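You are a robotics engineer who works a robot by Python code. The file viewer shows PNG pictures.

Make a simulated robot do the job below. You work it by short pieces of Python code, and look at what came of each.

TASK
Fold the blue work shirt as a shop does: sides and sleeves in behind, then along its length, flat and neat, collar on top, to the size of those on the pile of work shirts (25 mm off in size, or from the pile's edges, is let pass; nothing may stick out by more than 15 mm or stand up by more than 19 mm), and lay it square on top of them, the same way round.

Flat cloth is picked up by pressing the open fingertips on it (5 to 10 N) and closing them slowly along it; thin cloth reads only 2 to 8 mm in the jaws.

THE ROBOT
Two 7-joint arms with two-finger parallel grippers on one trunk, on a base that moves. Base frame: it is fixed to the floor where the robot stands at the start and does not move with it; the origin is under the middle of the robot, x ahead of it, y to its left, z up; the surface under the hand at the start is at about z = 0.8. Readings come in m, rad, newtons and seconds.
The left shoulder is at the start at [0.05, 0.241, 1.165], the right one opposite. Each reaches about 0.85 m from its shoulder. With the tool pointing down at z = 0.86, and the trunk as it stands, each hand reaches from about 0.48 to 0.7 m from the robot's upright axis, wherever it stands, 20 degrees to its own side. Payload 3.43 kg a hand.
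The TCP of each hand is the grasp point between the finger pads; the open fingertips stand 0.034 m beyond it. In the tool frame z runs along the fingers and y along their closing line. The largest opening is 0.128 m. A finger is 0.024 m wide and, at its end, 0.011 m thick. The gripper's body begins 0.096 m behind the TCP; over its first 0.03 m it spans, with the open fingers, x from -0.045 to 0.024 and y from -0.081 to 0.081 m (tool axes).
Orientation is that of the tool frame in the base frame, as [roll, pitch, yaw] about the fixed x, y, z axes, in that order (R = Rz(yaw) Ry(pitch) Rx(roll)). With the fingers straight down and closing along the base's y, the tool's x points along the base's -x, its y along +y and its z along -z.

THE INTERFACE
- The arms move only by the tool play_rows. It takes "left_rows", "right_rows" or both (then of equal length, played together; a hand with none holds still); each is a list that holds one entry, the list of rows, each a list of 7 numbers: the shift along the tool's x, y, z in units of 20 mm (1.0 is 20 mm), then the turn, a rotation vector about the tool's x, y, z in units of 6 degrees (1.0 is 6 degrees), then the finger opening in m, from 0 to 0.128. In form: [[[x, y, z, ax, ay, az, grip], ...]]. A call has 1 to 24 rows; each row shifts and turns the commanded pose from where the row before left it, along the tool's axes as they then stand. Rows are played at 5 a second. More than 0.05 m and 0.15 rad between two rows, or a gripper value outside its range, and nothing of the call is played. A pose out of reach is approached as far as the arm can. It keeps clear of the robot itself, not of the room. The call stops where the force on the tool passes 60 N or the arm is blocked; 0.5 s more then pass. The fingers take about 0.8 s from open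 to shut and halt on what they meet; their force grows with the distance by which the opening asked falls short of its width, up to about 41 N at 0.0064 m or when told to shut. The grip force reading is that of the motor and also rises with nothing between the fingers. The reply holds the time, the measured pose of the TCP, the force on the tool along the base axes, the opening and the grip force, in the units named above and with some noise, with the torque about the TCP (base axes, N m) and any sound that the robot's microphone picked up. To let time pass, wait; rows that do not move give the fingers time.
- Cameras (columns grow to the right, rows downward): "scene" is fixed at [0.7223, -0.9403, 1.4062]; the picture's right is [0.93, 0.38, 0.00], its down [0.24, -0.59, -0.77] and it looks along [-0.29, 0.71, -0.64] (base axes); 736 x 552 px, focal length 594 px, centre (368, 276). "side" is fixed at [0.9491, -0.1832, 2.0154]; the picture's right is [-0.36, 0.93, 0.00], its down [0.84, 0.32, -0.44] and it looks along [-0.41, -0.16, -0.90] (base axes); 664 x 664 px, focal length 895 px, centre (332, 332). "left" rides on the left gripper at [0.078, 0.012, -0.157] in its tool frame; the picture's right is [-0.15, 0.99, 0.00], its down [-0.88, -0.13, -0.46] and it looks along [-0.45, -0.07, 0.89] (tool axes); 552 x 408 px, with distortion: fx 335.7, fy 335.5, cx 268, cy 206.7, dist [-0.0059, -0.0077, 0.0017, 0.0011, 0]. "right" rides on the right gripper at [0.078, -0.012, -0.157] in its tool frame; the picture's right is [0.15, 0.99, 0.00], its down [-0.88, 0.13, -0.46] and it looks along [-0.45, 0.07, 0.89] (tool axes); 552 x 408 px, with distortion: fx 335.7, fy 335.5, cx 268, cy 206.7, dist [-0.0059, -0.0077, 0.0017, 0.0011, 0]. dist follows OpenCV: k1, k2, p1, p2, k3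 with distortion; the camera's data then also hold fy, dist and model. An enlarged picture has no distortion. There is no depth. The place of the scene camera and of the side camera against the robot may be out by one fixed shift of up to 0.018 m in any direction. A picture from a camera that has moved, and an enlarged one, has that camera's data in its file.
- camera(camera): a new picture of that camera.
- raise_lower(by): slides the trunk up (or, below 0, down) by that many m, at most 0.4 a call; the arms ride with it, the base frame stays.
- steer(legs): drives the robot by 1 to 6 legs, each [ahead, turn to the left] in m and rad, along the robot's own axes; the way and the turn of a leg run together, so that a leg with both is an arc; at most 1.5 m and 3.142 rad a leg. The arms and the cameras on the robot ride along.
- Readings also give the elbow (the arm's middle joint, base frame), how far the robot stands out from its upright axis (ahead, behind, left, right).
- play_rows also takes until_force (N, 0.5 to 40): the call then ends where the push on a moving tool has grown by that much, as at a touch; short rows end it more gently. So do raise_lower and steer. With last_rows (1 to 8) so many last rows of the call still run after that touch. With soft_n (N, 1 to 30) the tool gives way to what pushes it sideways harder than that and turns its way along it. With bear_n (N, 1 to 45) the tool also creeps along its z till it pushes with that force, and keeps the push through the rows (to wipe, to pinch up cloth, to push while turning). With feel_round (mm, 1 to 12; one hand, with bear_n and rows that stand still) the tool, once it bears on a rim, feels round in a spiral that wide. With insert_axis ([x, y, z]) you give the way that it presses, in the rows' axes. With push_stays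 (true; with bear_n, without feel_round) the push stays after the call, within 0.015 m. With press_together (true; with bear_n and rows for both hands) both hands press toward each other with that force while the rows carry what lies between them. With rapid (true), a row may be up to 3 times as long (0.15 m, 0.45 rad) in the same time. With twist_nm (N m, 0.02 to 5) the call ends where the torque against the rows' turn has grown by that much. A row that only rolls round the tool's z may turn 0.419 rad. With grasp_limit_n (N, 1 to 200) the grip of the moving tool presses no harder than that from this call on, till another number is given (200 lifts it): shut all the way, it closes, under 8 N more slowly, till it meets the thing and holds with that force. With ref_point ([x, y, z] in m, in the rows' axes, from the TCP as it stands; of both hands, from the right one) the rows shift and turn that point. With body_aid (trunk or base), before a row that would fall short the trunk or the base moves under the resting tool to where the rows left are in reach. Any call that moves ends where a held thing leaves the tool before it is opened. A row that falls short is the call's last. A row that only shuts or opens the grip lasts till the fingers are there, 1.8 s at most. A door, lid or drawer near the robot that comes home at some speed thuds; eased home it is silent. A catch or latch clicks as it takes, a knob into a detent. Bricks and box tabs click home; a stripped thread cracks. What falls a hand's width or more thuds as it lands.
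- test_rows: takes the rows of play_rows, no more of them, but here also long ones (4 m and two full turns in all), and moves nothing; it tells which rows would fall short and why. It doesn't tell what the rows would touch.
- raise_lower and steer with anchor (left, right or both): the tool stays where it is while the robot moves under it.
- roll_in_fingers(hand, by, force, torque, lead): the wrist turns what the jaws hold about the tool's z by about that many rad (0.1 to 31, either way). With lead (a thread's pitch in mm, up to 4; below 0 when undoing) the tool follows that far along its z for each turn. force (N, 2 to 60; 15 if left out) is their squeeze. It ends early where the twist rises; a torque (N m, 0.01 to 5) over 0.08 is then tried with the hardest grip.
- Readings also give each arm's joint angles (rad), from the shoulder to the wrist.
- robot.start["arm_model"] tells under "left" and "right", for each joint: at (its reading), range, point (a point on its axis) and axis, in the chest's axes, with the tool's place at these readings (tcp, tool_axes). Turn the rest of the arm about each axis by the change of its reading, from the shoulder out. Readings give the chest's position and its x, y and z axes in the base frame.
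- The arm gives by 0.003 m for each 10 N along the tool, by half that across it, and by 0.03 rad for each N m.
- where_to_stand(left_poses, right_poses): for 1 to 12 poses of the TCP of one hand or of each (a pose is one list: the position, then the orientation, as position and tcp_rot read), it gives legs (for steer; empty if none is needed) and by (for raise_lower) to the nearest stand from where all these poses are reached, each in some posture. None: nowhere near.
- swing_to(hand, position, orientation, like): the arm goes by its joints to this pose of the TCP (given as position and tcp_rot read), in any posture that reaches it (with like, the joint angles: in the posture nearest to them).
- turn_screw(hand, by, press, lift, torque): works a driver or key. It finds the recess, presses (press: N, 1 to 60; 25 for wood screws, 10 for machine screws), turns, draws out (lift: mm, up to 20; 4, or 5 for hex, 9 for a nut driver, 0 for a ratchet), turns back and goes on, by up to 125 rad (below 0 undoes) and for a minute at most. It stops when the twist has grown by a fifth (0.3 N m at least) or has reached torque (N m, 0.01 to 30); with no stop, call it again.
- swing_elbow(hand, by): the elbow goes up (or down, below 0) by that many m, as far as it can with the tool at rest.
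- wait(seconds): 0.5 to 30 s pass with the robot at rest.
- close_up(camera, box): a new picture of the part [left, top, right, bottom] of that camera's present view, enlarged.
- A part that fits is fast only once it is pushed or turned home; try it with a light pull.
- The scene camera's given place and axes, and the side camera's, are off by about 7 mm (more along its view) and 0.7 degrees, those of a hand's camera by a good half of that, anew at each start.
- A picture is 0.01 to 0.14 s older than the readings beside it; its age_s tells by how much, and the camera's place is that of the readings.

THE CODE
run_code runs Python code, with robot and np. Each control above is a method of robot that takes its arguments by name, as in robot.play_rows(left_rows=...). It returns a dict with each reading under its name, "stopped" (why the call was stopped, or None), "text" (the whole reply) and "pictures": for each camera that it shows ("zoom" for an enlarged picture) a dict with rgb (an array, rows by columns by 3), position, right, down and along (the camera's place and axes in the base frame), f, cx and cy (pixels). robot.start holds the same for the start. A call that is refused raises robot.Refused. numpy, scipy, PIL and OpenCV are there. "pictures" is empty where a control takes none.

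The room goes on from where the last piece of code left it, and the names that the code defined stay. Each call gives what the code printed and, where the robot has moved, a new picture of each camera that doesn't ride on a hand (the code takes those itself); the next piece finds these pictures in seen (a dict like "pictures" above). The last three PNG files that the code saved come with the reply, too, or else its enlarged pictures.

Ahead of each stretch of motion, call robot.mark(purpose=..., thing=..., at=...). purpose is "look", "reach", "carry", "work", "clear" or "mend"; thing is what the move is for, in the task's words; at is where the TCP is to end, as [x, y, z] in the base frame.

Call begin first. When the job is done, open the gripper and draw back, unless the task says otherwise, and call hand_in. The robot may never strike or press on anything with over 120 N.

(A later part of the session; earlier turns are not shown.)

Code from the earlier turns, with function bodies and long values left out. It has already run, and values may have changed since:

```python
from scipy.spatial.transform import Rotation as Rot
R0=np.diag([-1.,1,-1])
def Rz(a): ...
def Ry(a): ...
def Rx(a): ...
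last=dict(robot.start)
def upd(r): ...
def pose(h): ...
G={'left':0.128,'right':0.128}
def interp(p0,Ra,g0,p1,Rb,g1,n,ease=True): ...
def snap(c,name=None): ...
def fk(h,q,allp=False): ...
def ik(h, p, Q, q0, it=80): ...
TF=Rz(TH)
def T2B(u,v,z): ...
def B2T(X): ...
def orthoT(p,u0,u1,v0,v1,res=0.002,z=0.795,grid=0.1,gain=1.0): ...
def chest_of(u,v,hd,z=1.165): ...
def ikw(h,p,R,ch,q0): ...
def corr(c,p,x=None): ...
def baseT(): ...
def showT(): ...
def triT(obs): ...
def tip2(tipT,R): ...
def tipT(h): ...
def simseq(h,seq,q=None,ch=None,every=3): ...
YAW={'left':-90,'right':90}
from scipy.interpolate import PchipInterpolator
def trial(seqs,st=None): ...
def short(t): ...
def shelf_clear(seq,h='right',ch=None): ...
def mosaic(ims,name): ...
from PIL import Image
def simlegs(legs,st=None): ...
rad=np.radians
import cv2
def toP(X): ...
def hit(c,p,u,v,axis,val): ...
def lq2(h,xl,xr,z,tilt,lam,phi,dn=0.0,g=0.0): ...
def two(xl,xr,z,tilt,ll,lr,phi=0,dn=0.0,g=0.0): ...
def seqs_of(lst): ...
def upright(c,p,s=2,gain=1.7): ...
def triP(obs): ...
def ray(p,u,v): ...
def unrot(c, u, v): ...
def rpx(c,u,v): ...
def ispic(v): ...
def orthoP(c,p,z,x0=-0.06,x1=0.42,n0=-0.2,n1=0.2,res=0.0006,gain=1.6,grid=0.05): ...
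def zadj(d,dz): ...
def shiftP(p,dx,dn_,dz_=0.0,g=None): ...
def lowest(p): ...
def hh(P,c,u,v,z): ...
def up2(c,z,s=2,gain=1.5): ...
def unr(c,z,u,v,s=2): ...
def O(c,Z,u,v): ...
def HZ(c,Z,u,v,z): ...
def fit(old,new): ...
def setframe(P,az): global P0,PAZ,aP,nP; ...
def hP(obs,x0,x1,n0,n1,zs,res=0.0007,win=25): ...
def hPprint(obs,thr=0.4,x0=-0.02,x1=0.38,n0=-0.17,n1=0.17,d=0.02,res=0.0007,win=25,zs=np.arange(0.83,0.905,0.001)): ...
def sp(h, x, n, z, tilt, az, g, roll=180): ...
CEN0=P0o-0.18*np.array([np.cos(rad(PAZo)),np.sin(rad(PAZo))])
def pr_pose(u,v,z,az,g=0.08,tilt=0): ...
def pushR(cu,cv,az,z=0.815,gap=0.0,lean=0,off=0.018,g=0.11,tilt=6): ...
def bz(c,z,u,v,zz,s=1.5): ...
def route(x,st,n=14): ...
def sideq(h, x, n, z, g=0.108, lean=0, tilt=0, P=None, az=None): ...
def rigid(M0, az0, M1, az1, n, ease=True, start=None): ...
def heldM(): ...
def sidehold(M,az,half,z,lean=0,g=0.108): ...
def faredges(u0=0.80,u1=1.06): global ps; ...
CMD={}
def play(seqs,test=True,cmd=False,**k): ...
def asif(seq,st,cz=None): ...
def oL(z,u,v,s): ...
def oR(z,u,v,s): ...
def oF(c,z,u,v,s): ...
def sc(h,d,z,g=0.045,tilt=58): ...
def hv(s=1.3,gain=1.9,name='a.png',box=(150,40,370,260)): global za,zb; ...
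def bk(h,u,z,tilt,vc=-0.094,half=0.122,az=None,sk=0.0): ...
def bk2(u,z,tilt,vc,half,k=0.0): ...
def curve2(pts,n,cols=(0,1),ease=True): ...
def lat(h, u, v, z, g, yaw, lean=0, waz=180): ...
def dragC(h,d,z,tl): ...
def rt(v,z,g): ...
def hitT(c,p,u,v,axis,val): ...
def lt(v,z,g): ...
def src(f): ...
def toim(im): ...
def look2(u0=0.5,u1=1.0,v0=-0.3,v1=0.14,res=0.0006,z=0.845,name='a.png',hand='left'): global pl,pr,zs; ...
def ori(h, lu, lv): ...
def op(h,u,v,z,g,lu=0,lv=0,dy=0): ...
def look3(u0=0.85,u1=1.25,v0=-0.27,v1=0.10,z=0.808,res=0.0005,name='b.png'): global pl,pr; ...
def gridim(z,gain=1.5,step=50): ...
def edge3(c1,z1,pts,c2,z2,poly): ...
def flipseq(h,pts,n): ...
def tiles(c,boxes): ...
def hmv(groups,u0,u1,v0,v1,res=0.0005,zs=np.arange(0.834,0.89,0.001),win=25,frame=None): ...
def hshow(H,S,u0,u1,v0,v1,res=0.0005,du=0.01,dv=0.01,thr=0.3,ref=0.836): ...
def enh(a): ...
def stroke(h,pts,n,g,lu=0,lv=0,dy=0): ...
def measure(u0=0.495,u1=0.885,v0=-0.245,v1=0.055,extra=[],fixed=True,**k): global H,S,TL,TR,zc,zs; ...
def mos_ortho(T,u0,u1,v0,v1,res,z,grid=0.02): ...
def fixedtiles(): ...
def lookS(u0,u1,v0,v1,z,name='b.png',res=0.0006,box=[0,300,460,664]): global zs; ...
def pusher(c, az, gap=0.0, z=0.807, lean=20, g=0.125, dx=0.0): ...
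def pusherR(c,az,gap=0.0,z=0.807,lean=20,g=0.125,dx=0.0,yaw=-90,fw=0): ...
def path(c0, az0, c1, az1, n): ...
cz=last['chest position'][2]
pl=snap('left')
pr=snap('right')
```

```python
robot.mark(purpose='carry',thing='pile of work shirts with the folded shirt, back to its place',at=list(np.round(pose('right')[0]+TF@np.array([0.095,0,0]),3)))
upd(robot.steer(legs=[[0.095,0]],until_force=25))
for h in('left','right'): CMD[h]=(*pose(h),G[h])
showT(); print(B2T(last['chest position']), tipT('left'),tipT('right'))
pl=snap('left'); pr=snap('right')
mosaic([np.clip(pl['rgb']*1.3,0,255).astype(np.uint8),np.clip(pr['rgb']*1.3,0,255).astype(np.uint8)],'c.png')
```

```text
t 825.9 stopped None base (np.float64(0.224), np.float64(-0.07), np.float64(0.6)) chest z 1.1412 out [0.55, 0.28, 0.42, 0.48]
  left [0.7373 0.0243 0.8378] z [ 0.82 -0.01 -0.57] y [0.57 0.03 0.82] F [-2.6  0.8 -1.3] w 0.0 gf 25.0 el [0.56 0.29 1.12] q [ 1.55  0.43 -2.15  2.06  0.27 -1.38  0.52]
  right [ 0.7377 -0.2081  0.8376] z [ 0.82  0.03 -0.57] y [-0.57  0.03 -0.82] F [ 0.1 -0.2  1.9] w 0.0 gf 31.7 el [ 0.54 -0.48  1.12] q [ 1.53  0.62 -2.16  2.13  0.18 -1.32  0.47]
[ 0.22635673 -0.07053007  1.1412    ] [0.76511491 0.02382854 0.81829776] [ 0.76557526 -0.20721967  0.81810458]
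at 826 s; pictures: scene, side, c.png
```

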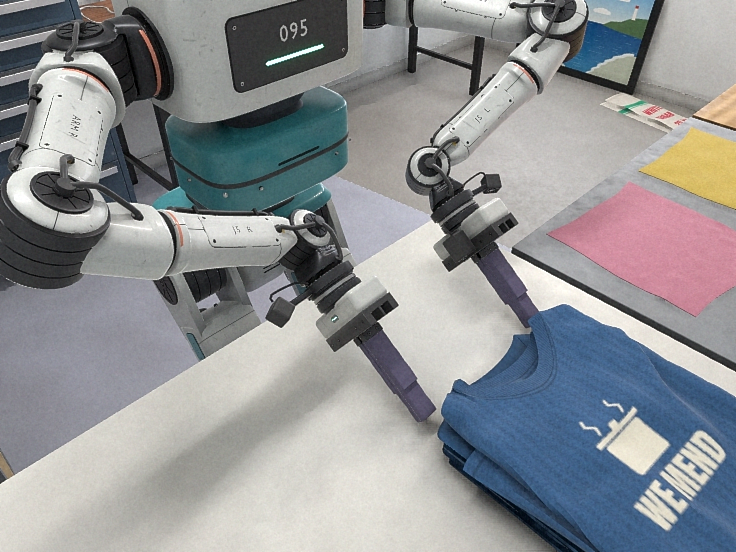

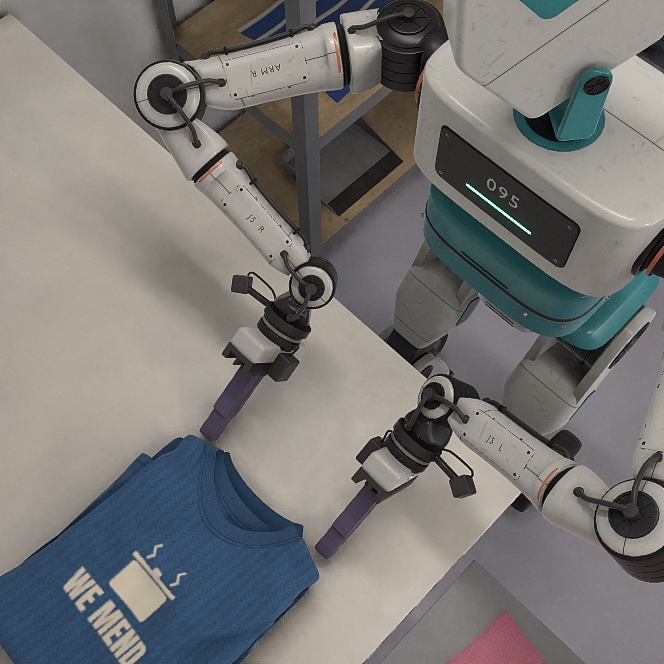

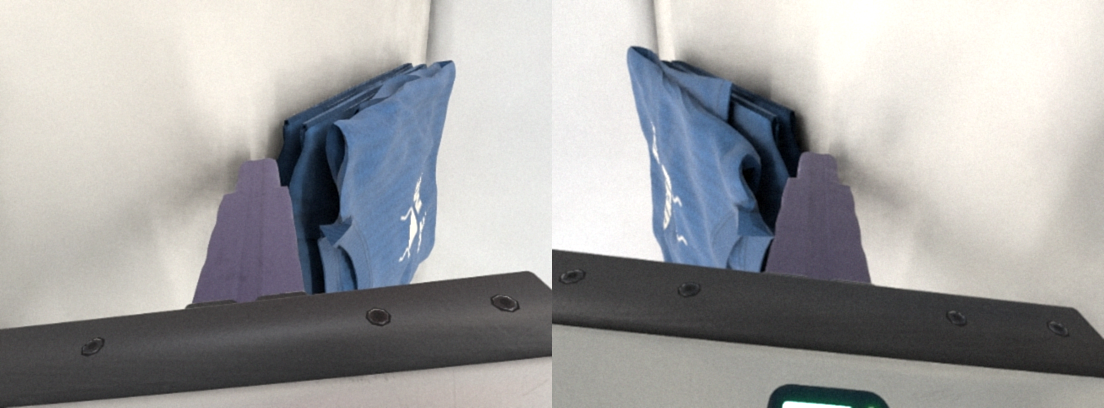

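```python
ps=seen['scene']
for nm,(x,y) in dict(standleg1=(412,72),standleg2=(474,95),cab1=(5,292),cab2=(125,205),pic1=(520,60),pic2=(630,95),bag=(605,105)).items():
    print(nm,hitT('scene',ps,x,y,2,0.0))
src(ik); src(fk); print(YAW, R0)
am=robot.start['arm_model']['right']
print({k:(v if k!='joints' else None) for k,v in am.items()} if isinstance(am,dict) else am)
```

```text
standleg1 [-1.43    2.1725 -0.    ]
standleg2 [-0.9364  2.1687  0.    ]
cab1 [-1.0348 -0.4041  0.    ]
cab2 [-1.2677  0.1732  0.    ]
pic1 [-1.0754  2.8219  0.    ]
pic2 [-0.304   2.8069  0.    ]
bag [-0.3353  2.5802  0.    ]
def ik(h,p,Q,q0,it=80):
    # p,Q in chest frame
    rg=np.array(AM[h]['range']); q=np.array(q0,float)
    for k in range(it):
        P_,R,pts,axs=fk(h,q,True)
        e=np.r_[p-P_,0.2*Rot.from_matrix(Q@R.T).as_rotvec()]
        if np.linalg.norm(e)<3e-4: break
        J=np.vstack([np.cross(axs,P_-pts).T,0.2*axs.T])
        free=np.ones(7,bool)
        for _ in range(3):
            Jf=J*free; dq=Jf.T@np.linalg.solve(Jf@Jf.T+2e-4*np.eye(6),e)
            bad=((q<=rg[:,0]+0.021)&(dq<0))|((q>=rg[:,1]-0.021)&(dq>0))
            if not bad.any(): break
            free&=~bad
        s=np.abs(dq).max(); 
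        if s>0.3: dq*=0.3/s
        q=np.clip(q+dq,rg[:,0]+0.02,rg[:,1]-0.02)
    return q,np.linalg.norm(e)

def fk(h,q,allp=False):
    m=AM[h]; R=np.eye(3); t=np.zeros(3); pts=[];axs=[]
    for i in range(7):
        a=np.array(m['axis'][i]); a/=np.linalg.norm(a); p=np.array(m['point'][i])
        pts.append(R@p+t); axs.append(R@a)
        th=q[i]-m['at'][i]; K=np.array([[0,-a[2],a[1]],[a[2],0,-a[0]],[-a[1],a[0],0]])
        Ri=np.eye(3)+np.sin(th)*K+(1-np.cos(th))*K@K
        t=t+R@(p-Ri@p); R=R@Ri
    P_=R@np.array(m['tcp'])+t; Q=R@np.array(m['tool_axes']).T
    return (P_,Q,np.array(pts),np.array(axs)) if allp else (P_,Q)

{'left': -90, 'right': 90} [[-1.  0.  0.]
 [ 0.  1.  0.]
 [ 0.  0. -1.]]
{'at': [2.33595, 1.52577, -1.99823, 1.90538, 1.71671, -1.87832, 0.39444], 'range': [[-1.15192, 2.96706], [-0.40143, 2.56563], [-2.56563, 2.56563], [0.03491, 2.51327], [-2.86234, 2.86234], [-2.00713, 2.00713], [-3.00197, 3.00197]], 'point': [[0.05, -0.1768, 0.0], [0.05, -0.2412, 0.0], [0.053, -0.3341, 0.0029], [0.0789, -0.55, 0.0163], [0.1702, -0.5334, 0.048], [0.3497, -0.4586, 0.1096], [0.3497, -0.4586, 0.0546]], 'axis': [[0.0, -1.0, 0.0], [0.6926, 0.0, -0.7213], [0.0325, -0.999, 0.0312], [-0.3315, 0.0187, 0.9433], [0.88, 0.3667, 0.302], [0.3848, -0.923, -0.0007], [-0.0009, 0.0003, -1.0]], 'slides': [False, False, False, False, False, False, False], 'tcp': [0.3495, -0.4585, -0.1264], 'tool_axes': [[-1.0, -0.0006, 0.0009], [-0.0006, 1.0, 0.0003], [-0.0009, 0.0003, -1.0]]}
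at 826 s; pictures: none, as the robot has not moved
```

```python
CEN1=np.array([0.944,-0.093])
b=B2T(last['chest position']); cz=last['chest position'][2]
def simall(hover,yaw,verbose=True,hd2=67):
    q=np.array(last['right_joint angles']); ch=chest_of(b[0],b[1],0.5,cz)
    p,R=pose('right')
    seq=interp(p,R,0,*hover,12)
    me=0
    for pp,RR,g in seq: q,e,el=ikw('right',pp,RR,ch,q); me=max(me,e)
    print('hover',q.round(2),round(me,4),el.round(2))
    for hd in np.arange(5,91,5):
        ch=chest_of(b[0],b[1],hd,cz); q,e,el=ikw('right',hover[0],hover[1],ch,q)
        if hd%30==0 or e>0.001: print('turn',hd,q.round(2),round(e,4),el.round(2))
    tgt=pusherR(CEN1,0,gap=0.02,yaw=yaw)
    for pp,RR,g in interp(*hover,*tgt,10): q,e,el=ikw('right',pp,RR,ch,q); me=max(me,e)
    print('push0',q.round(2),round(me,4),el.round(2))
    c=CEN1+[0,-0.27]; tgt=pusherR(c,0,yaw=yaw)
    for hd in np.linspace(90,hd2,6):
        ch=chest_of(b[0],b[1]-0.27,hd,cz); q,e,el=ikw('right',tgt[0],tgt[1],ch,q)
    print('turned',q.round(2),round(e,4),el.round(2))
    err,s0,cs,azs=path(c,0,CEN0,12.7,10); print(err,s0)
    for c_,a_ in zip(cs,azs):
        pp,RR,g=pusherR(c_,a_,yaw=yaw); q,e,el=ikw('right',pp,RR,ch,q); print(c_.round(3),round(a_,1),q.round(2),round(e,4),el.round(2))
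    return q,ch
hov=op('right',0.88,0.04,0.94,0.125,lu=20,lv=-5)
q,ch=simall(hov,90)
```

```text
hover [ 1.67 -0.38 -1.57  0.47  1.32 -1.39 -0.72] 0.0206 [ 0.56 -0.17  1.17]
turn 5 [ 1.67 -0.38 -1.57  0.35  1.32 -1.45 -0.76] 0.0053 [ 0.56 -0.15  1.17]
turn 30 [ 1.69  0.49 -1.6   1.3   1.3  -1.62 -0.27] 0.0001 [ 0.7  -0.22  1.17]
turn 60 [ 1.75  1.39 -1.61  1.88  1.29 -1.76 -0.1 ] 0.0 [ 0.76 -0.23  1.15]
turn 90 [ 1.8   2.32 -1.46  2.11  1.2  -1.88 -0.35] 0.0 [ 0.71 -0.21  1.1 ]
push0 [ 1.77  1.8  -1.98  1.24  1.41 -1.66 -0.54] 0.0206 [ 0.77 -0.07  1.12]
turned [ 1.68  1.12 -2.07  1.02  1.65 -1.56 -0.52] 0.0001 [ 0.78 -0.36  1.15]
9.785350183366681e-05 -0.014999999999999236
[ 0.945 -0.412] 1.3 [ 1.74  1.29 -2.09  1.2   1.57 -1.56 -0.52] 0.0001 [ 0.78 -0.41  1.15]
[ 0.946 -0.462] 2.5 [ 1.8   1.45 -2.1   1.34  1.48 -1.58 -0.55] 0.0001 [ 0.77 -0.46  1.14]
[ 0.949 -0.511] 3.8 [ 1.84  1.61 -2.09  1.43  1.39 -1.61 -0.62] 0.0001 [ 0.76 -0.5   1.13]
[ 0.953 -0.56 ] 5.1 [ 1.87  1.75 -2.06  1.49  1.3  -1.63 -0.72] 0.0 [ 0.74 -0.54  1.12]
[ 0.958 -0.609] 6.4 [ 1.87  1.89 -2.01  1.52  1.23 -1.64 -0.84] 0.0 [ 0.72 -0.57  1.11]
[ 0.964 -0.658] 7.7 [ 1.85  1.99 -1.96  1.51  1.17 -1.63 -0.98] 0.0001 [ 0.69 -0.6   1.1 ]
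[ 0.971 -0.707] 9.0 [ 1.83  2.08 -1.91  1.47  1.14 -1.6  -1.12] 0.0001 [ 0.67 -0.62  1.1 ]
[ 0.979 -0.756] 10.3 [ 1.81  2.15 -1.87  1.4   1.12 -1.55 -1.27] 0.0001 [ 0.66 -0.63  1.1 ]
[ 0.989 -0.804] 11.6 [ 1.8   2.18 -1.85  1.29  1.12 -1.49 -1.43] 0.0001 [ 0.65 -0.64  1.1 ]
[ 0.999 -0.853] 12.7 [ 1.8   2.19 -1.83  1.14  1.13 -1.43 -1.61] 0.0001 [ 0.65 -0.64  1.1 ]
at 826 s; pictures: none, as the robot has not moved
```

```python
hd0=baseT()[2]
hov=op('right',0.885,0.04,0.94,0.125,lu=15,lv=-8)
def rotabout(P,deg):
    c=T2B(b[0],b[1],0); M=Rz(deg); return (c+M@(P[0]-c),M@P[1],P[2])
pre=rotabout(hov,-(28-hd0))
print(B2T(pre[0]+0.034*pre[1][:,2]).round(3))
def via(h,poses,n):
    # smooth path through poses
    Ps=[CMD[h]]+poses
    X=np.array([p[0] for p in Ps]); d=np.r_[0,np.cumsum(np.linalg.norm(np.diff(X,axis=0),axis=1)+1e-4)]; d/=d[-1]
    R0_=Ps[0][1]; RV=np.array([Rot.from_matrix(R0_.T@p[1]).as_rotvec() for p in Ps]); Gs=np.array([[p[2]] for p in Ps])
    f=PchipInterpolator(d,np.hstack([X,RV,Gs])); s=np.arange(1,n+1)/n; s=0.5*s+0.5*(3*s*s-2*s**3)
    return [(y[:3],R0_@Rot.from_rotvec(y[3:6]).as_matrix(),float(np.clip(y[6],0,0.128))) for y in f(s)]
sr=via('right',[op('right',0.745,-0.207,0.85,0.0,lu=52),op('right',0.75,-0.22,0.915,0.02,lu=42,dy=-6),pre],14)
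sl=via('left',[op('left',0.745,0.024,0.85,0.0,lu=52),op('left',0.72,0.05,0.92,0.02,lu=46),op('left',0.68,0.11,0.97,0.10,lu=40)],14)
print(short(trial({'left':sl,'right':sr})))
q=simseq('right',sr); simseq('left',sl)
for hd in np.arange(28,91,2):
    ch=chest_of(b[0],b[1],hd,cz); q,e,el=ikw('right',hov[0],hov[1],ch,q)
    if hd%10==0 or e>0.001: print('turn',hd,q.round(2),round(e,4),el.round(2))
simlegs([[0,np.radians(89.4)],[-0.27,0],[0,np.radians(-23)]],(b[0],b[1],hd0))
```

```text
[ 0.862 -0.276  0.94 ]
every row is in reach
right 0 [ 0.73  -0.207  0.847] [ 1.55  0.62 -2.15  2.17  0.22 -1.35  0.45] 0.0 el [ 0.54 -0.48  1.13]
right 3 [ 0.719 -0.209  0.894] [ 1.69  0.66 -2.06  2.26  0.49 -1.37  0.34] 0.0 el [ 0.53 -0.49  1.16]
right 6 [ 0.732 -0.224  0.946] [ 1.85  0.75 -1.93  2.18  0.94 -1.27  0.16] 0.0 el [ 0.51 -0.51  1.2 ]
right 9 [ 0.78  -0.244  0.966] [ 1.9   0.64 -1.87  1.81  1.33 -1.33 -0.08] 0.0 el [ 0.53 -0.48  1.22]
right 12 [ 0.841 -0.263  0.972] [ 1.85  0.4  -1.86  1.22  1.56 -1.49 -0.33] 0.0001 el [ 0.56 -0.41  1.22]
right 13 [ 0.856 -0.267  0.973] [ 1.82  0.31 -1.87  1.03  1.59 -1.53 -0.41] 0.0001 el [ 0.57 -0.39  1.21]
left 0 [0.732 0.023 0.845] [ 1.57  0.43 -2.14  2.09  0.31 -1.4   0.51] 0.0003 el [0.56 0.29 1.13]
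left 3 [0.715 0.026 0.882] [ 1.67  0.46 -2.08  2.19  0.47 -1.43  0.44] 0.0 el [0.56 0.3  1.16]
left 6 [0.7   0.043 0.932] [ 1.81  0.57 -2.    2.29  0.7  -1.41  0.33] 0.0 el [0.54 0.32 1.2 ]
left 9 [0.681 0.071 0.969] [ 1.93  0.71 -1.94  2.38  0.9  -1.39  0.21] 0.0 el [0.51 0.36 1.22]
left 12 [0.663 0.102 0.992] [ 2.02  0.86 -1.91  2.44  1.05 -1.37  0.09] 0.0 el [0.47 0.39 1.23]
left 13 [0.658 0.11  0.996] [ 2.04  0.89 -1.9   2.46  1.08 -1.37  0.06] 0.0 el [0.46 0.4  1.23]
turn 30 [ 1.83  0.38 -1.87  1.1   1.59 -1.54 -0.38] 0.0 [ 0.69 -0.2   1.21]
turn 40 [ 1.9   0.69 -1.92  1.36  1.56 -1.56 -0.26] 0.0 [ 0.72 -0.21  1.22]
turn 50 [ 1.98  0.99 -1.97  1.57  1.51 -1.62 -0.19] 0.0 [ 0.75 -0.22  1.21]
turn 60 [ 2.08  1.31 -2.    1.74  1.43 -1.72 -0.16] 0.0 [ 0.76 -0.22  1.18]
turn 70 [ 2.18  1.65 -1.96  1.87  1.3  -1.89 -0.21] 0.0 [ 0.76 -0.21  1.13]
turn 80 [ 2.01  1.95 -1.68  1.96  1.23 -1.99 -0.3 ] 0.0003 [ 0.75 -0.2   1.1 ]
turn 90 [ 1.87  2.24 -1.48  1.99  1.21 -1.99 -0.4 ] 0.0 [ 0.72 -0.19  1.09]
[ 2.26e-01 -7.10e-02  9.00e+01] table 0.021 post 0.571 shoulder 0.352
[ 0.226 -0.341 90.   ] table 0.030 post 0.304 shoulder 0.461
[ 0.226 -0.341 67.   ] table 0.021 post 0.304 shoulder 0.392
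at 826 s; pictures: scene, side
```

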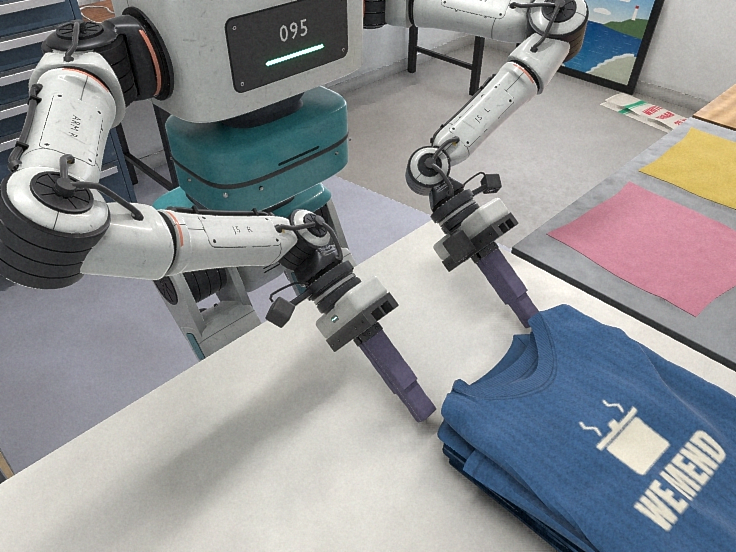

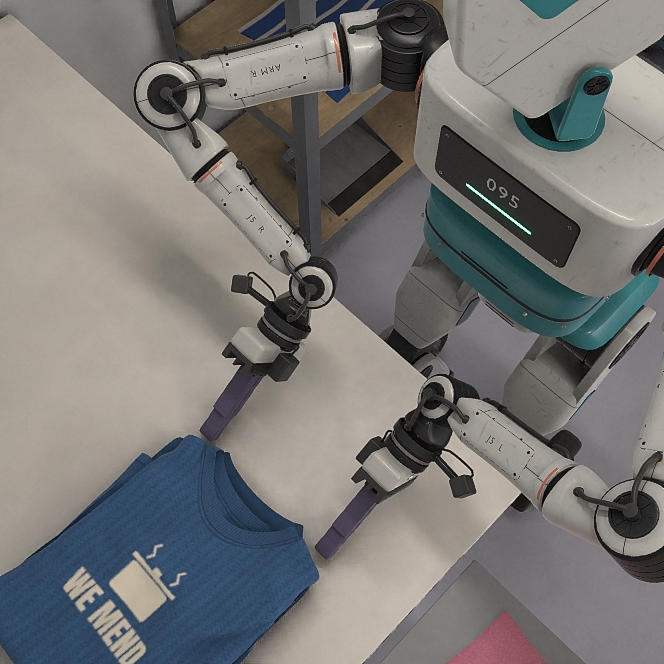

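```python
hov=op('right',0.895,0.04,0.93,0.125,lu=10,lv=0)
pre=rotabout(hov,-(28-hd0))
sr=via('right',[op('right',0.745,-0.207,0.85,0.0,lu=52),op('right',0.75,-0.22,0.915,0.02,lu=42,dy=-6),pre],14)
sl=via('left',[op('left',0.745,0.024,0.85,0.0,lu=52),op('left',0.725,0.05,0.915,0.02,lu=46),op('left',0.70,0.11,0.96,0.10,lu=40)],14)
print(short(trial({'left':sl,'right':sr})))
q=simseq('right',sr,every=20)
for hd in np.arange(28,91,2):
    ch=chest_of(b[0],b[1],hd,cz); q,e,el=ikw('right',hov[0],hov[1],ch,q)
    if hd%30==0 or e>0.001: print('turn',hd,q.round(2),round(e,4),el.round(2))
robot.mark(purpose='reach',thing='left side of the pile of work shirts',at=list(np.round(hov[0],3)))
play({'left':sl,'right':sr},cmd=True,grasp_limit_n=200)
showT()
look3(0.72,1.18,-0.30,0.12,0.85,0.0008)
```

```text
every row is in reach
right 0 [ 0.73  -0.207  0.847] [ 1.56  0.62 -2.15  2.17  0.22 -1.35  0.45] 0.0 el [ 0.54 -0.48  1.13]
right 13 [ 0.866 -0.277  0.963] [ 1.79  0.38 -1.82  0.99  1.68 -1.46 -0.5 ] 0.0001 el [ 0.57 -0.41  1.2 ]
turn 30 [ 1.8   0.46 -1.83  1.06  1.67 -1.46 -0.47] 0.0 [ 0.69 -0.22  1.2 ]
turn 60 [ 2.04  1.41 -1.93  1.69  1.49 -1.62 -0.26] 0.0 [ 0.75 -0.24  1.17]
turn 90 [ 2.05  2.29 -1.5   1.89  1.22 -1.99 -0.53] 0.0 [ 0.71 -0.19  1.06]
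t 829.4 stopped None base (np.float64(0.224), np.float64(-0.07), np.float64(0.6)) chest z 1.1408 out [0.71, 0.28, 0.53, 0.41]
  left [0.677  0.1093 0.9864] z [ 0.65 -0.   -0.76] y [ 0.76 -0.    0.65] F [-1.3  0.9  0.3] w 0.1001 gf 0.0 el [0.47 0.4  1.22] q [ 2.    0.88 -1.92  2.4   1.03 -1.33  0.04]
  right [ 0.8644 -0.277   0.9638] z [ 0.15 -0.08 -0.99] y [-0.87  0.45 -0.17] F [ 0.1 -1.   0.9] w 0.1249 gf 0.0 el [ 0.57 -0.41  1.2 ] q [ 1.78  0.39 -1.81  0.99  1.68 -1.46 -0.5 ]
at 829 s; pictures: scene, side, b.png
```

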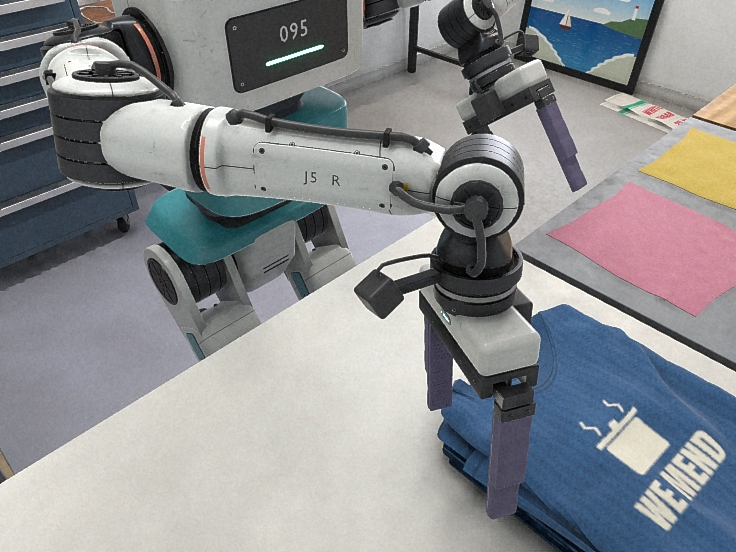

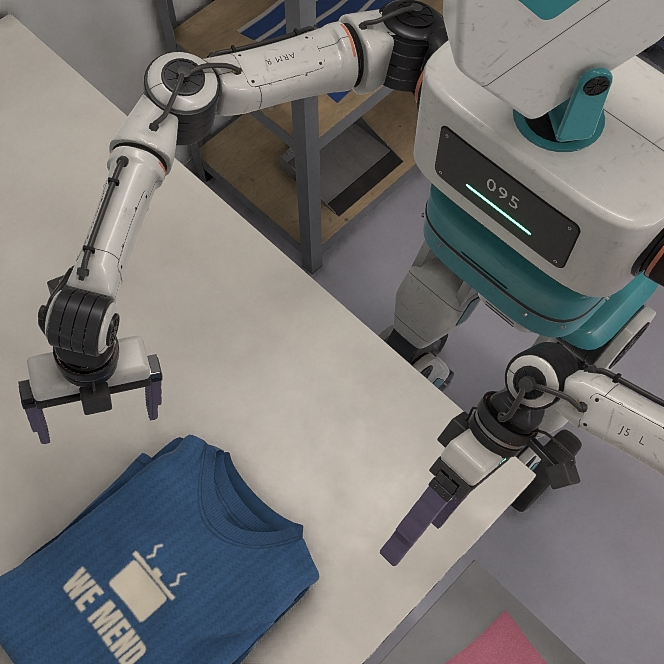

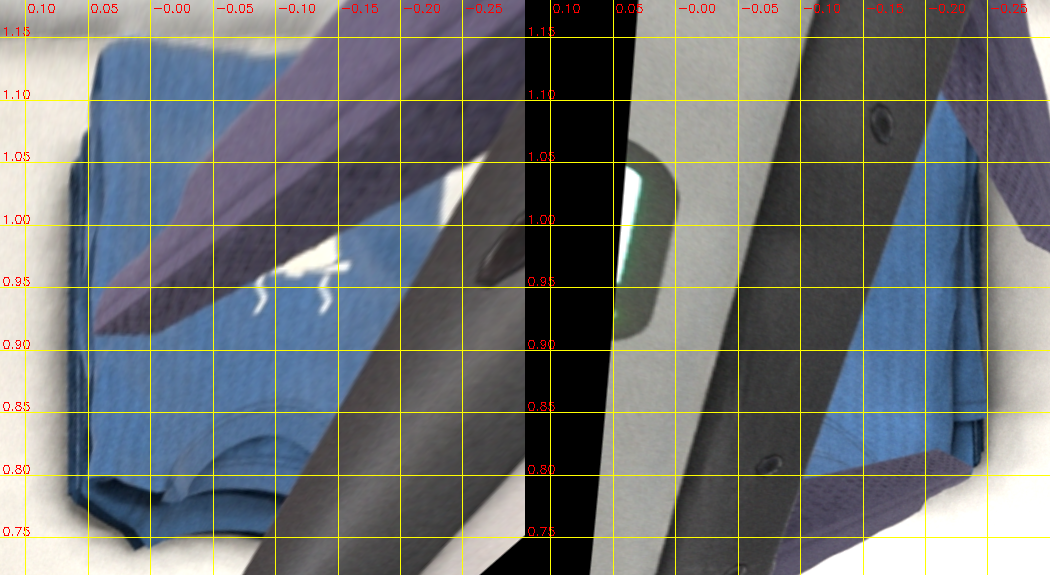

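```python
pl_a=pl; pr_a=pr
upd(robot.steer(legs=[[0,float(np.radians(28-hd0))]]))
showT()
pr_b=snap('right')
hd=baseT()[2]
upd(robot.steer(legs=[[0,float(np.radians(90-hd))]],anchor='right'))
for h in('left','right'): CMD[h]=(*pose(h),G[h])
showT(); print(B2T(last['chest position']),tipT('right'))
pr=snap('right')
a=toim(orthoT(corr('left',pl_a),0.72,1.18,-0.30,0.12,0.0008,0.805,0.05,1.4))
c_=toim(orthoT(corr('right',pr),0.72,1.18,-0.30,0.12,0.0008,0.84,0.05,1.4))
mosaic([a,c_],'b.png')
```

```text
t 831.3 stopped None base (np.float64(0.225), np.float64(-0.073), np.float64(28.2)) chest z 1.1408 out [0.71, 0.28, 0.53, 0.41]
  left [0.5402 0.3    0.986 ] z [ 0.57  0.3  -0.76] y [0.67 0.36 0.65] F [-3.   1.4  0.2] w 0.1001 gf 0.0 el [0.22 0.46 1.22] q [ 2.    0.88 -1.92  2.4   1.03 -1.33  0.04]
  right [0.8874 0.0459 0.9633] z [ 0.18  0.   -0.98] y [-0.98 -0.01 -0.18] F [ 0.8 -0.3  0.3] w 0.1249 gf 0.1 el [ 0.69 -0.21  1.2 ] q [ 1.78  0.39 -1.81  1.    1.67 -1.46 -0.5 ]
t 840.7 stopped None base (np.float64(0.226), np.float64(-0.074), np.float64(90.0)) chest z 1.1411 out [0.52, 0.28, 0.54, 0.74]
  left [0.0502 0.3826 0.9861] z [ 0.01  0.65 -0.76] y [0.01 0.76 0.65] F [-5.4 -3.4  0.9] w 0.1001 gf 0.0 el [-0.24  0.18  1.22] q [ 1.99  0.88 -1.91  2.4   1.02 -1.34  0.03]
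  right [0.8879 0.0421 0.9638] z [ 0.18  0.01 -0.98] y [-0.98 -0.   -0.18] F [-0.1 -0.   1.9] w 0.1249 gf 0.1 el [ 0.71 -0.19  1.05] q [ 2.08  2.29 -1.51  1.9   1.21 -2.   -0.53]
[ 0.22581861 -0.07055073  1.1411    ] [0.8938246  0.04224748 0.93032919]
at 841 s; pictures: scene, side, b.png
```

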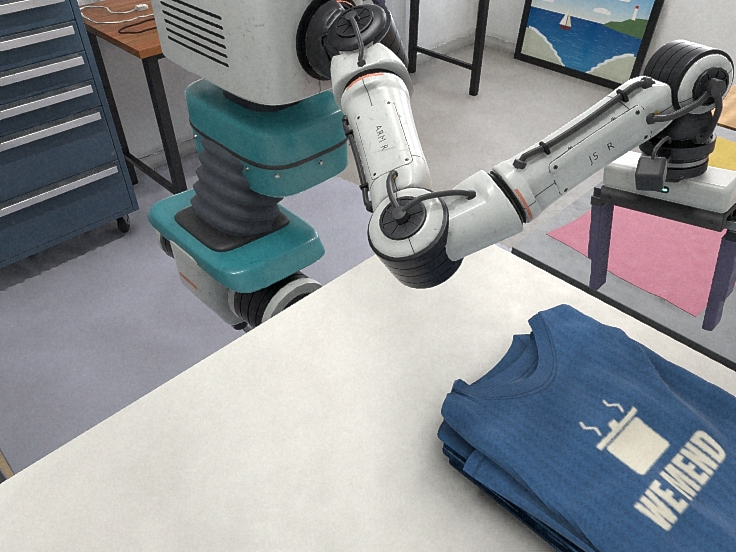

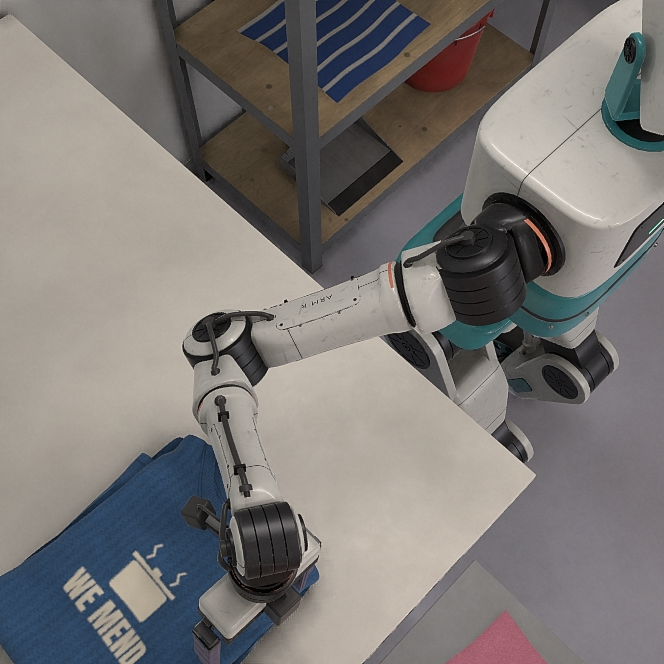

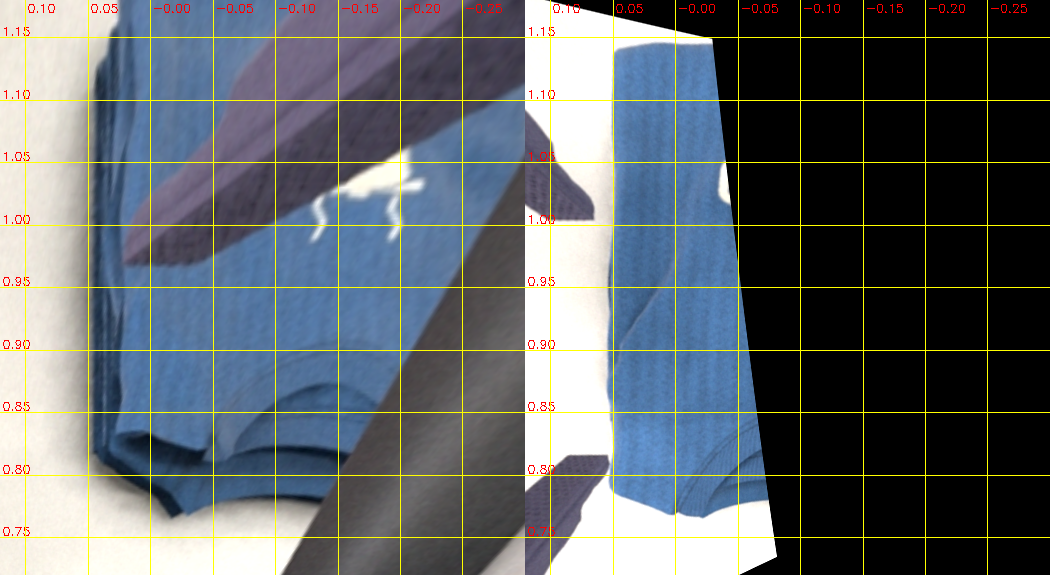

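```python
CEN1=np.array([0.950,-0.0935])
p1=pusherR(CEN1+[-0.015,0],0,gap=0.035,z=0.895,lean=12,yaw=90,fw=3)
p2=pusherR(CEN1,0,gap=0.028,z=0.845,lean=20,yaw=90)
p3=pusherR(CEN1,0,gap=0.012,z=0.807,lean=20,yaw=90)
sr=via('right',[p1,p2,p3],12)
print(short(trial({'right':sr}))); simseq('right',sr)
robot.mark(purpose='reach',thing='left side of the pile of work shirts',at=list(np.round(p3[0],3)))
play({'right':sr},cmd=True)
showT(); print(tipT('right'))
pr=snap('right'); Image.fromarray(cv2.resize(np.clip(pr['rgb']*1.3,0,255).astype(np.uint8),None,fx=2,fy=2,interpolation=cv2.INTER_CUBIC)).save('b.png')
```

```text
every row is in reach
right 0 [0.894 0.052 0.962] [ 2.05  2.23 -1.53  1.84  1.22 -1.99 -0.52] 0.0 el [ 0.72 -0.18  1.06]
right 3 [0.921 0.088 0.945] [ 2.02  2.03 -1.66  1.59  1.22 -1.96 -0.51] 0.0 el [ 0.75 -0.13  1.09]
right 6 [0.943 0.1   0.906] [ 1.97  1.85 -1.84  1.31  1.27 -1.89 -0.56] 0.0 el [ 0.77 -0.08  1.11]
right 9 [0.951 0.09  0.858] [ 1.93  1.8  -2.01  1.21  1.33 -1.75 -0.58] 0.0 el [ 0.77 -0.07  1.11]
right 11 [0.95  0.08  0.839] [ 1.92  1.83 -2.06  1.23  1.35 -1.7  -0.58] 0.0001 el [ 0.77 -0.08  1.11]
t 843.5 stopped None base (np.float64(0.226), np.float64(-0.074), np.float64(90.0)) chest z 1.141 out [0.52, 0.28, 0.54, 0.8]
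  left [0.0501 0.3824 0.9861] z [ 0.01  0.65 -0.76] y [0.01 0.76 0.65] F [-3.9 -3.   1.3] w 0.1001 gf 0.2 el [-0.24  0.18  1.22] q [ 1.99  0.89 -1.91  2.4   1.02 -1.34  0.03]
  right [0.9498 0.079  0.8386] z [-0.   -0.34 -0.94] y [-1.  0. -0.] F [-0.1 -0.8  0.5] w 0.1249 gf 0.1 el [ 0.77 -0.07  1.14] q [ 1.49  1.79 -1.8   1.23  1.5  -1.59 -0.56]
[0.94976272 0.06747434 0.8066265 ]
at 844 s; pictures: scene, side, b.png
```

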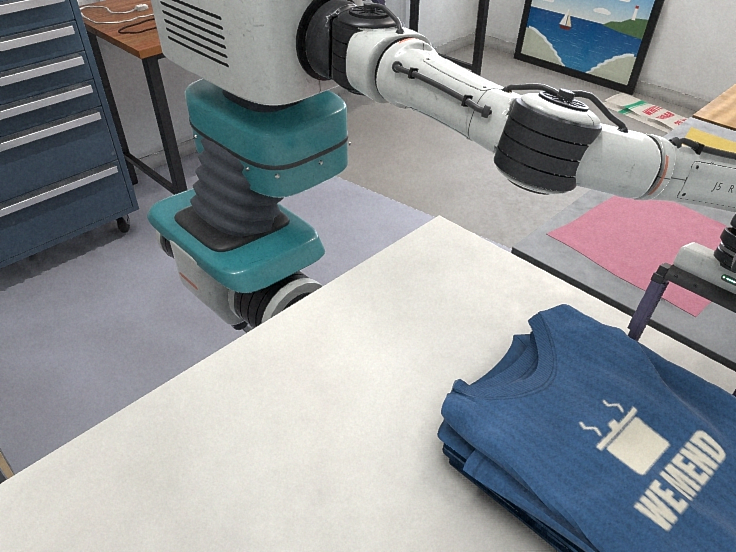

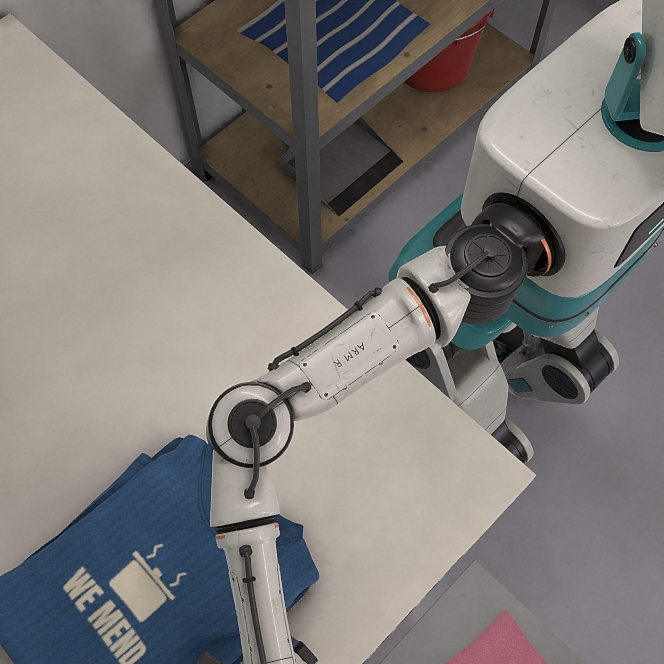

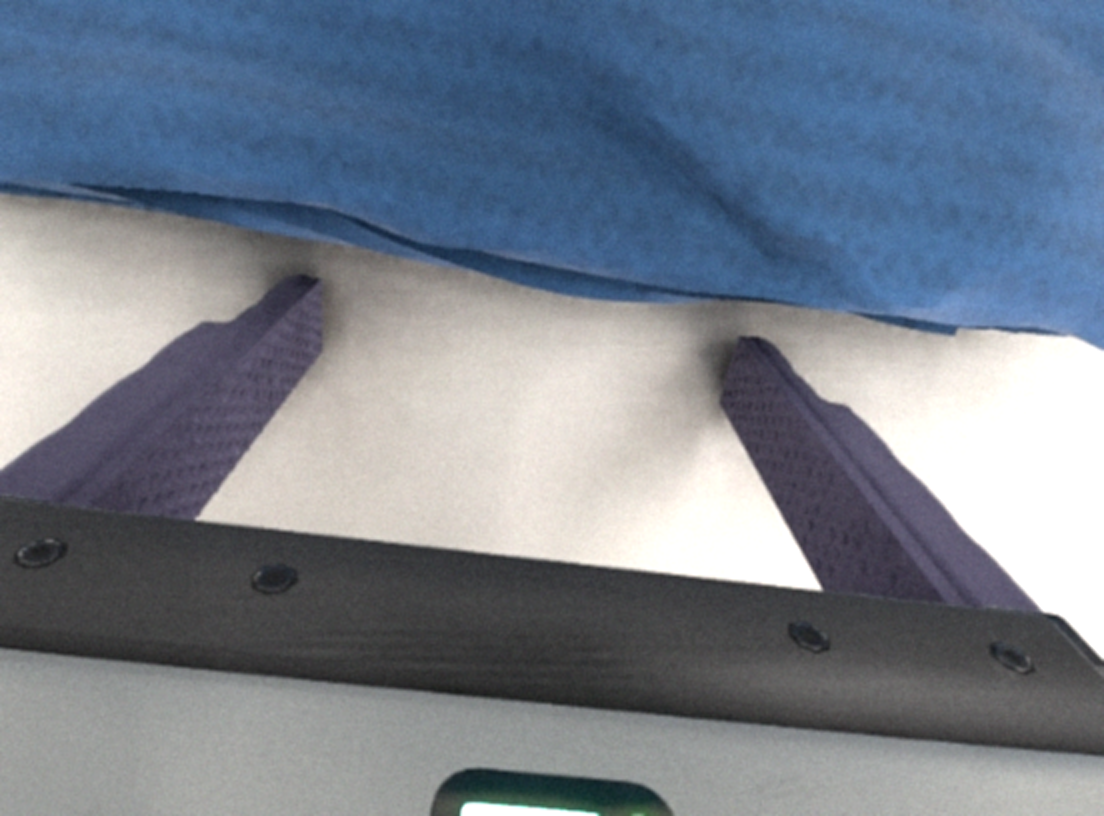

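```python
for dv,hd2 in[(0.24,62),(0.24,70),(0.22,60)]:
    q=np.array(last['right_joint angles']); c=CEN1+[0,-dv+0.012]; tgt=pusherR(c,0,yaw=90)
    for hd in np.linspace(90,hd2,6):
        ch=chest_of(0.226,-0.0705-dv,hd,cz); q,e,el=ikw('right',tgt[0],tgt[1],ch,q)
    print(dv,hd2,'turned',q.round(2),round(e,4),el.round(2))
    err,s0,cs,azs=path(c,0,CEN0,12.7,10)
    for i,(c_,a_) in enumerate(zip(cs,azs)):
        pp,RR,g=pusherR(c_,a_,yaw=90); q,e,el=ikw('right',pp,RR,ch,q)
        if i in(4,9) or e>0.001: print('  ',c_.round(3),round(a_,1),q.round(2),round(e,4),el.round(2))
pr_0=pr
robot.mark(purpose='carry',thing='pile of work shirts with the folded shirt, back to its place',at=list(np.round(pose('right')[0]+TF@np.array([0,-0.24,0]),3)))
upd(robot.steer(legs=[[-0.12,0]],until_force=20))
for h in('left','right'): CMD[h]=(*pose(h),G[h])
showT(); print(B2T(last['chest position']),tipT('right'))
pr=snap('right'); Image.fromarray(cv2.resize(np.clip(pr['rgb']*1.3,0,255).astype(np.uint8),None,fx=2,fy=2,interpolation=cv2.INTER_CUBIC)).save('b.png')
```

```text
0.24 62 turned [ 1.49  0.91 -1.77  0.79  1.52 -1.64 -0.6 ] 0.0 [ 0.76 -0.31  1.12]
   [ 0.958 -0.589] 5.1 [ 1.54  1.71 -1.81  1.46  1.35 -1.55 -0.8 ] 0.0 [ 0.72 -0.55  1.14]
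   [ 0.999 -0.853] 12.7 [ 1.56  2.04 -1.87  1.08  1.36 -1.28 -1.6 ] 0.0002 [ 0.66 -0.62  1.14]
0.24 70 turned [ 1.51  1.19 -1.78  1.    1.52 -1.63 -0.54] 0.0001 [ 0.78 -0.32  1.13]
   [ 0.958 -0.589] 5.1 [ 1.51  1.94 -1.8   1.5   1.34 -1.52 -0.84] 0.0001 [ 0.72 -0.54  1.14]
   [ 0.999 -0.853] 12.7 [ 1.56  2.21 -1.88  1.01  1.39 -1.24 -1.69] 0.0002 [ 0.66 -0.59  1.14]
0.22 60 turned [ 1.49  0.83 -1.76  0.72  1.52 -1.65 -0.63] 0.0 [ 0.76 -0.28  1.12]
   [ 0.957 -0.579] 4.8 [ 1.55  1.67 -1.81  1.44  1.35 -1.55 -0.81] 0.0001 [ 0.72 -0.53  1.14]
   [ 0.999 -0.853] 12.7 [ 1.57  2.   -1.88  1.02  1.37 -1.26 -1.64] 0.0002 [ 0.65 -0.61  1.14]
t 848.2 stopped None base (np.float64(0.224), np.float64(-0.186), np.float64(89.7)) chest z 1.141 out [0.52, 0.28, 0.54, 0.8]
  left [0.0505 0.2658 0.9858] z [ 0.01  0.65 -0.76] y [0.01 0.76 0.65] F [-4.  -1.1  0.6] w 0.1001 gf 0.1 el [-0.24  0.06  1.22] q [ 1.99  0.89 -1.91  2.4   1.02 -1.34  0.03]
  right [ 0.9496 -0.0385  0.839 ] z [-0.   -0.34 -0.94] y [-1.  0. -0.] F [-0.6 -0.9  0.7] w 0.1249 gf 0.0 el [ 0.77 -0.19  1.14] q [ 1.49  1.79 -1.8   1.23  1.5  -1.59 -0.56]
[ 0.22560062 -0.18733601  1.141     ] [ 0.94964673 -0.05003177  0.8070265 ]
at 848 s; pictures: scene, side, b.png
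```

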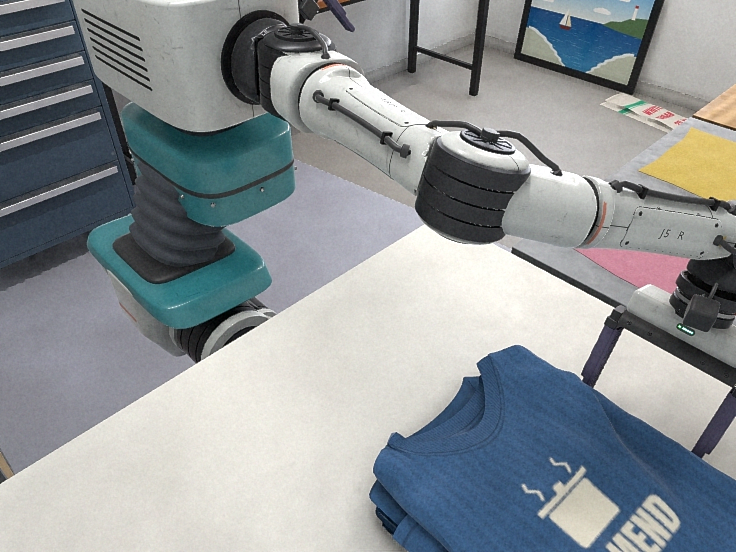

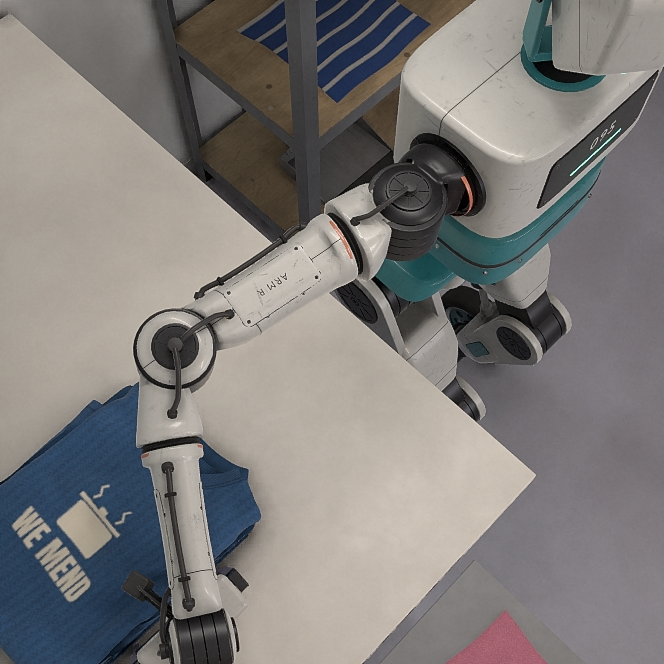

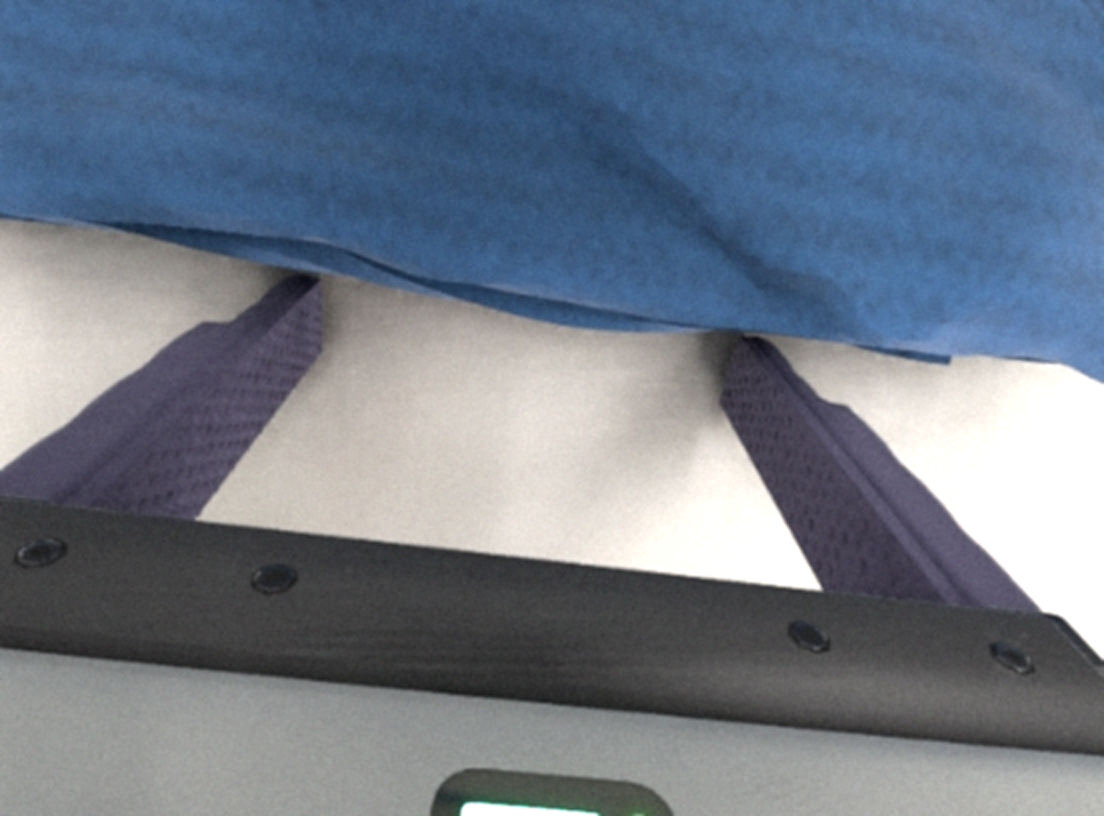

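```python
pr_1=pr
upd(robot.steer(legs=[[-0.125,0]],until_force=20))
for h in('left','right'): CMD[h]=(*pose(h),G[h])
showT(); print(B2T(last['chest position']),tipT('right'))
pr=snap('right'); mosaic([np.clip(pr_1['rgb']*1.3,0,255).astype(np.uint8),np.clip(pr['rgb']*1.3,0,255).astype(np.uint8)],'b.png')
```

```text
t 853.3 stopped None base (np.float64(0.225), np.float64(-0.32), np.float64(89.9)) chest z 1.141 out [0.52, 0.28, 0.54, 0.8]
  left [0.05   0.1374 0.9859] z [ 0.01  0.65 -0.76] y [0.01 0.76 0.65] F [-2.5 -3.6  1. ] w 0.1001 gf 0.1 el [-0.24 -0.07  1.22] q [ 1.99  0.89 -1.91  2.4   1.02 -1.34  0.03]
  right [ 0.9493 -0.1668  0.839 ] z [-0.   -0.34 -0.94] y [-1.  0. -0.] F [-0.  -1.2  0.1] w 0.1249 gf 0.2 el [ 0.77 -0.32  1.14] q [ 1.49  1.79 -1.8   1.23  1.5  -1.59 -0.56]
[ 0.2253597  -0.31562518  1.141     ] [ 0.94931445 -0.17836162  0.8070265 ]
at 853 s; pictures: scene, side, b.png
```

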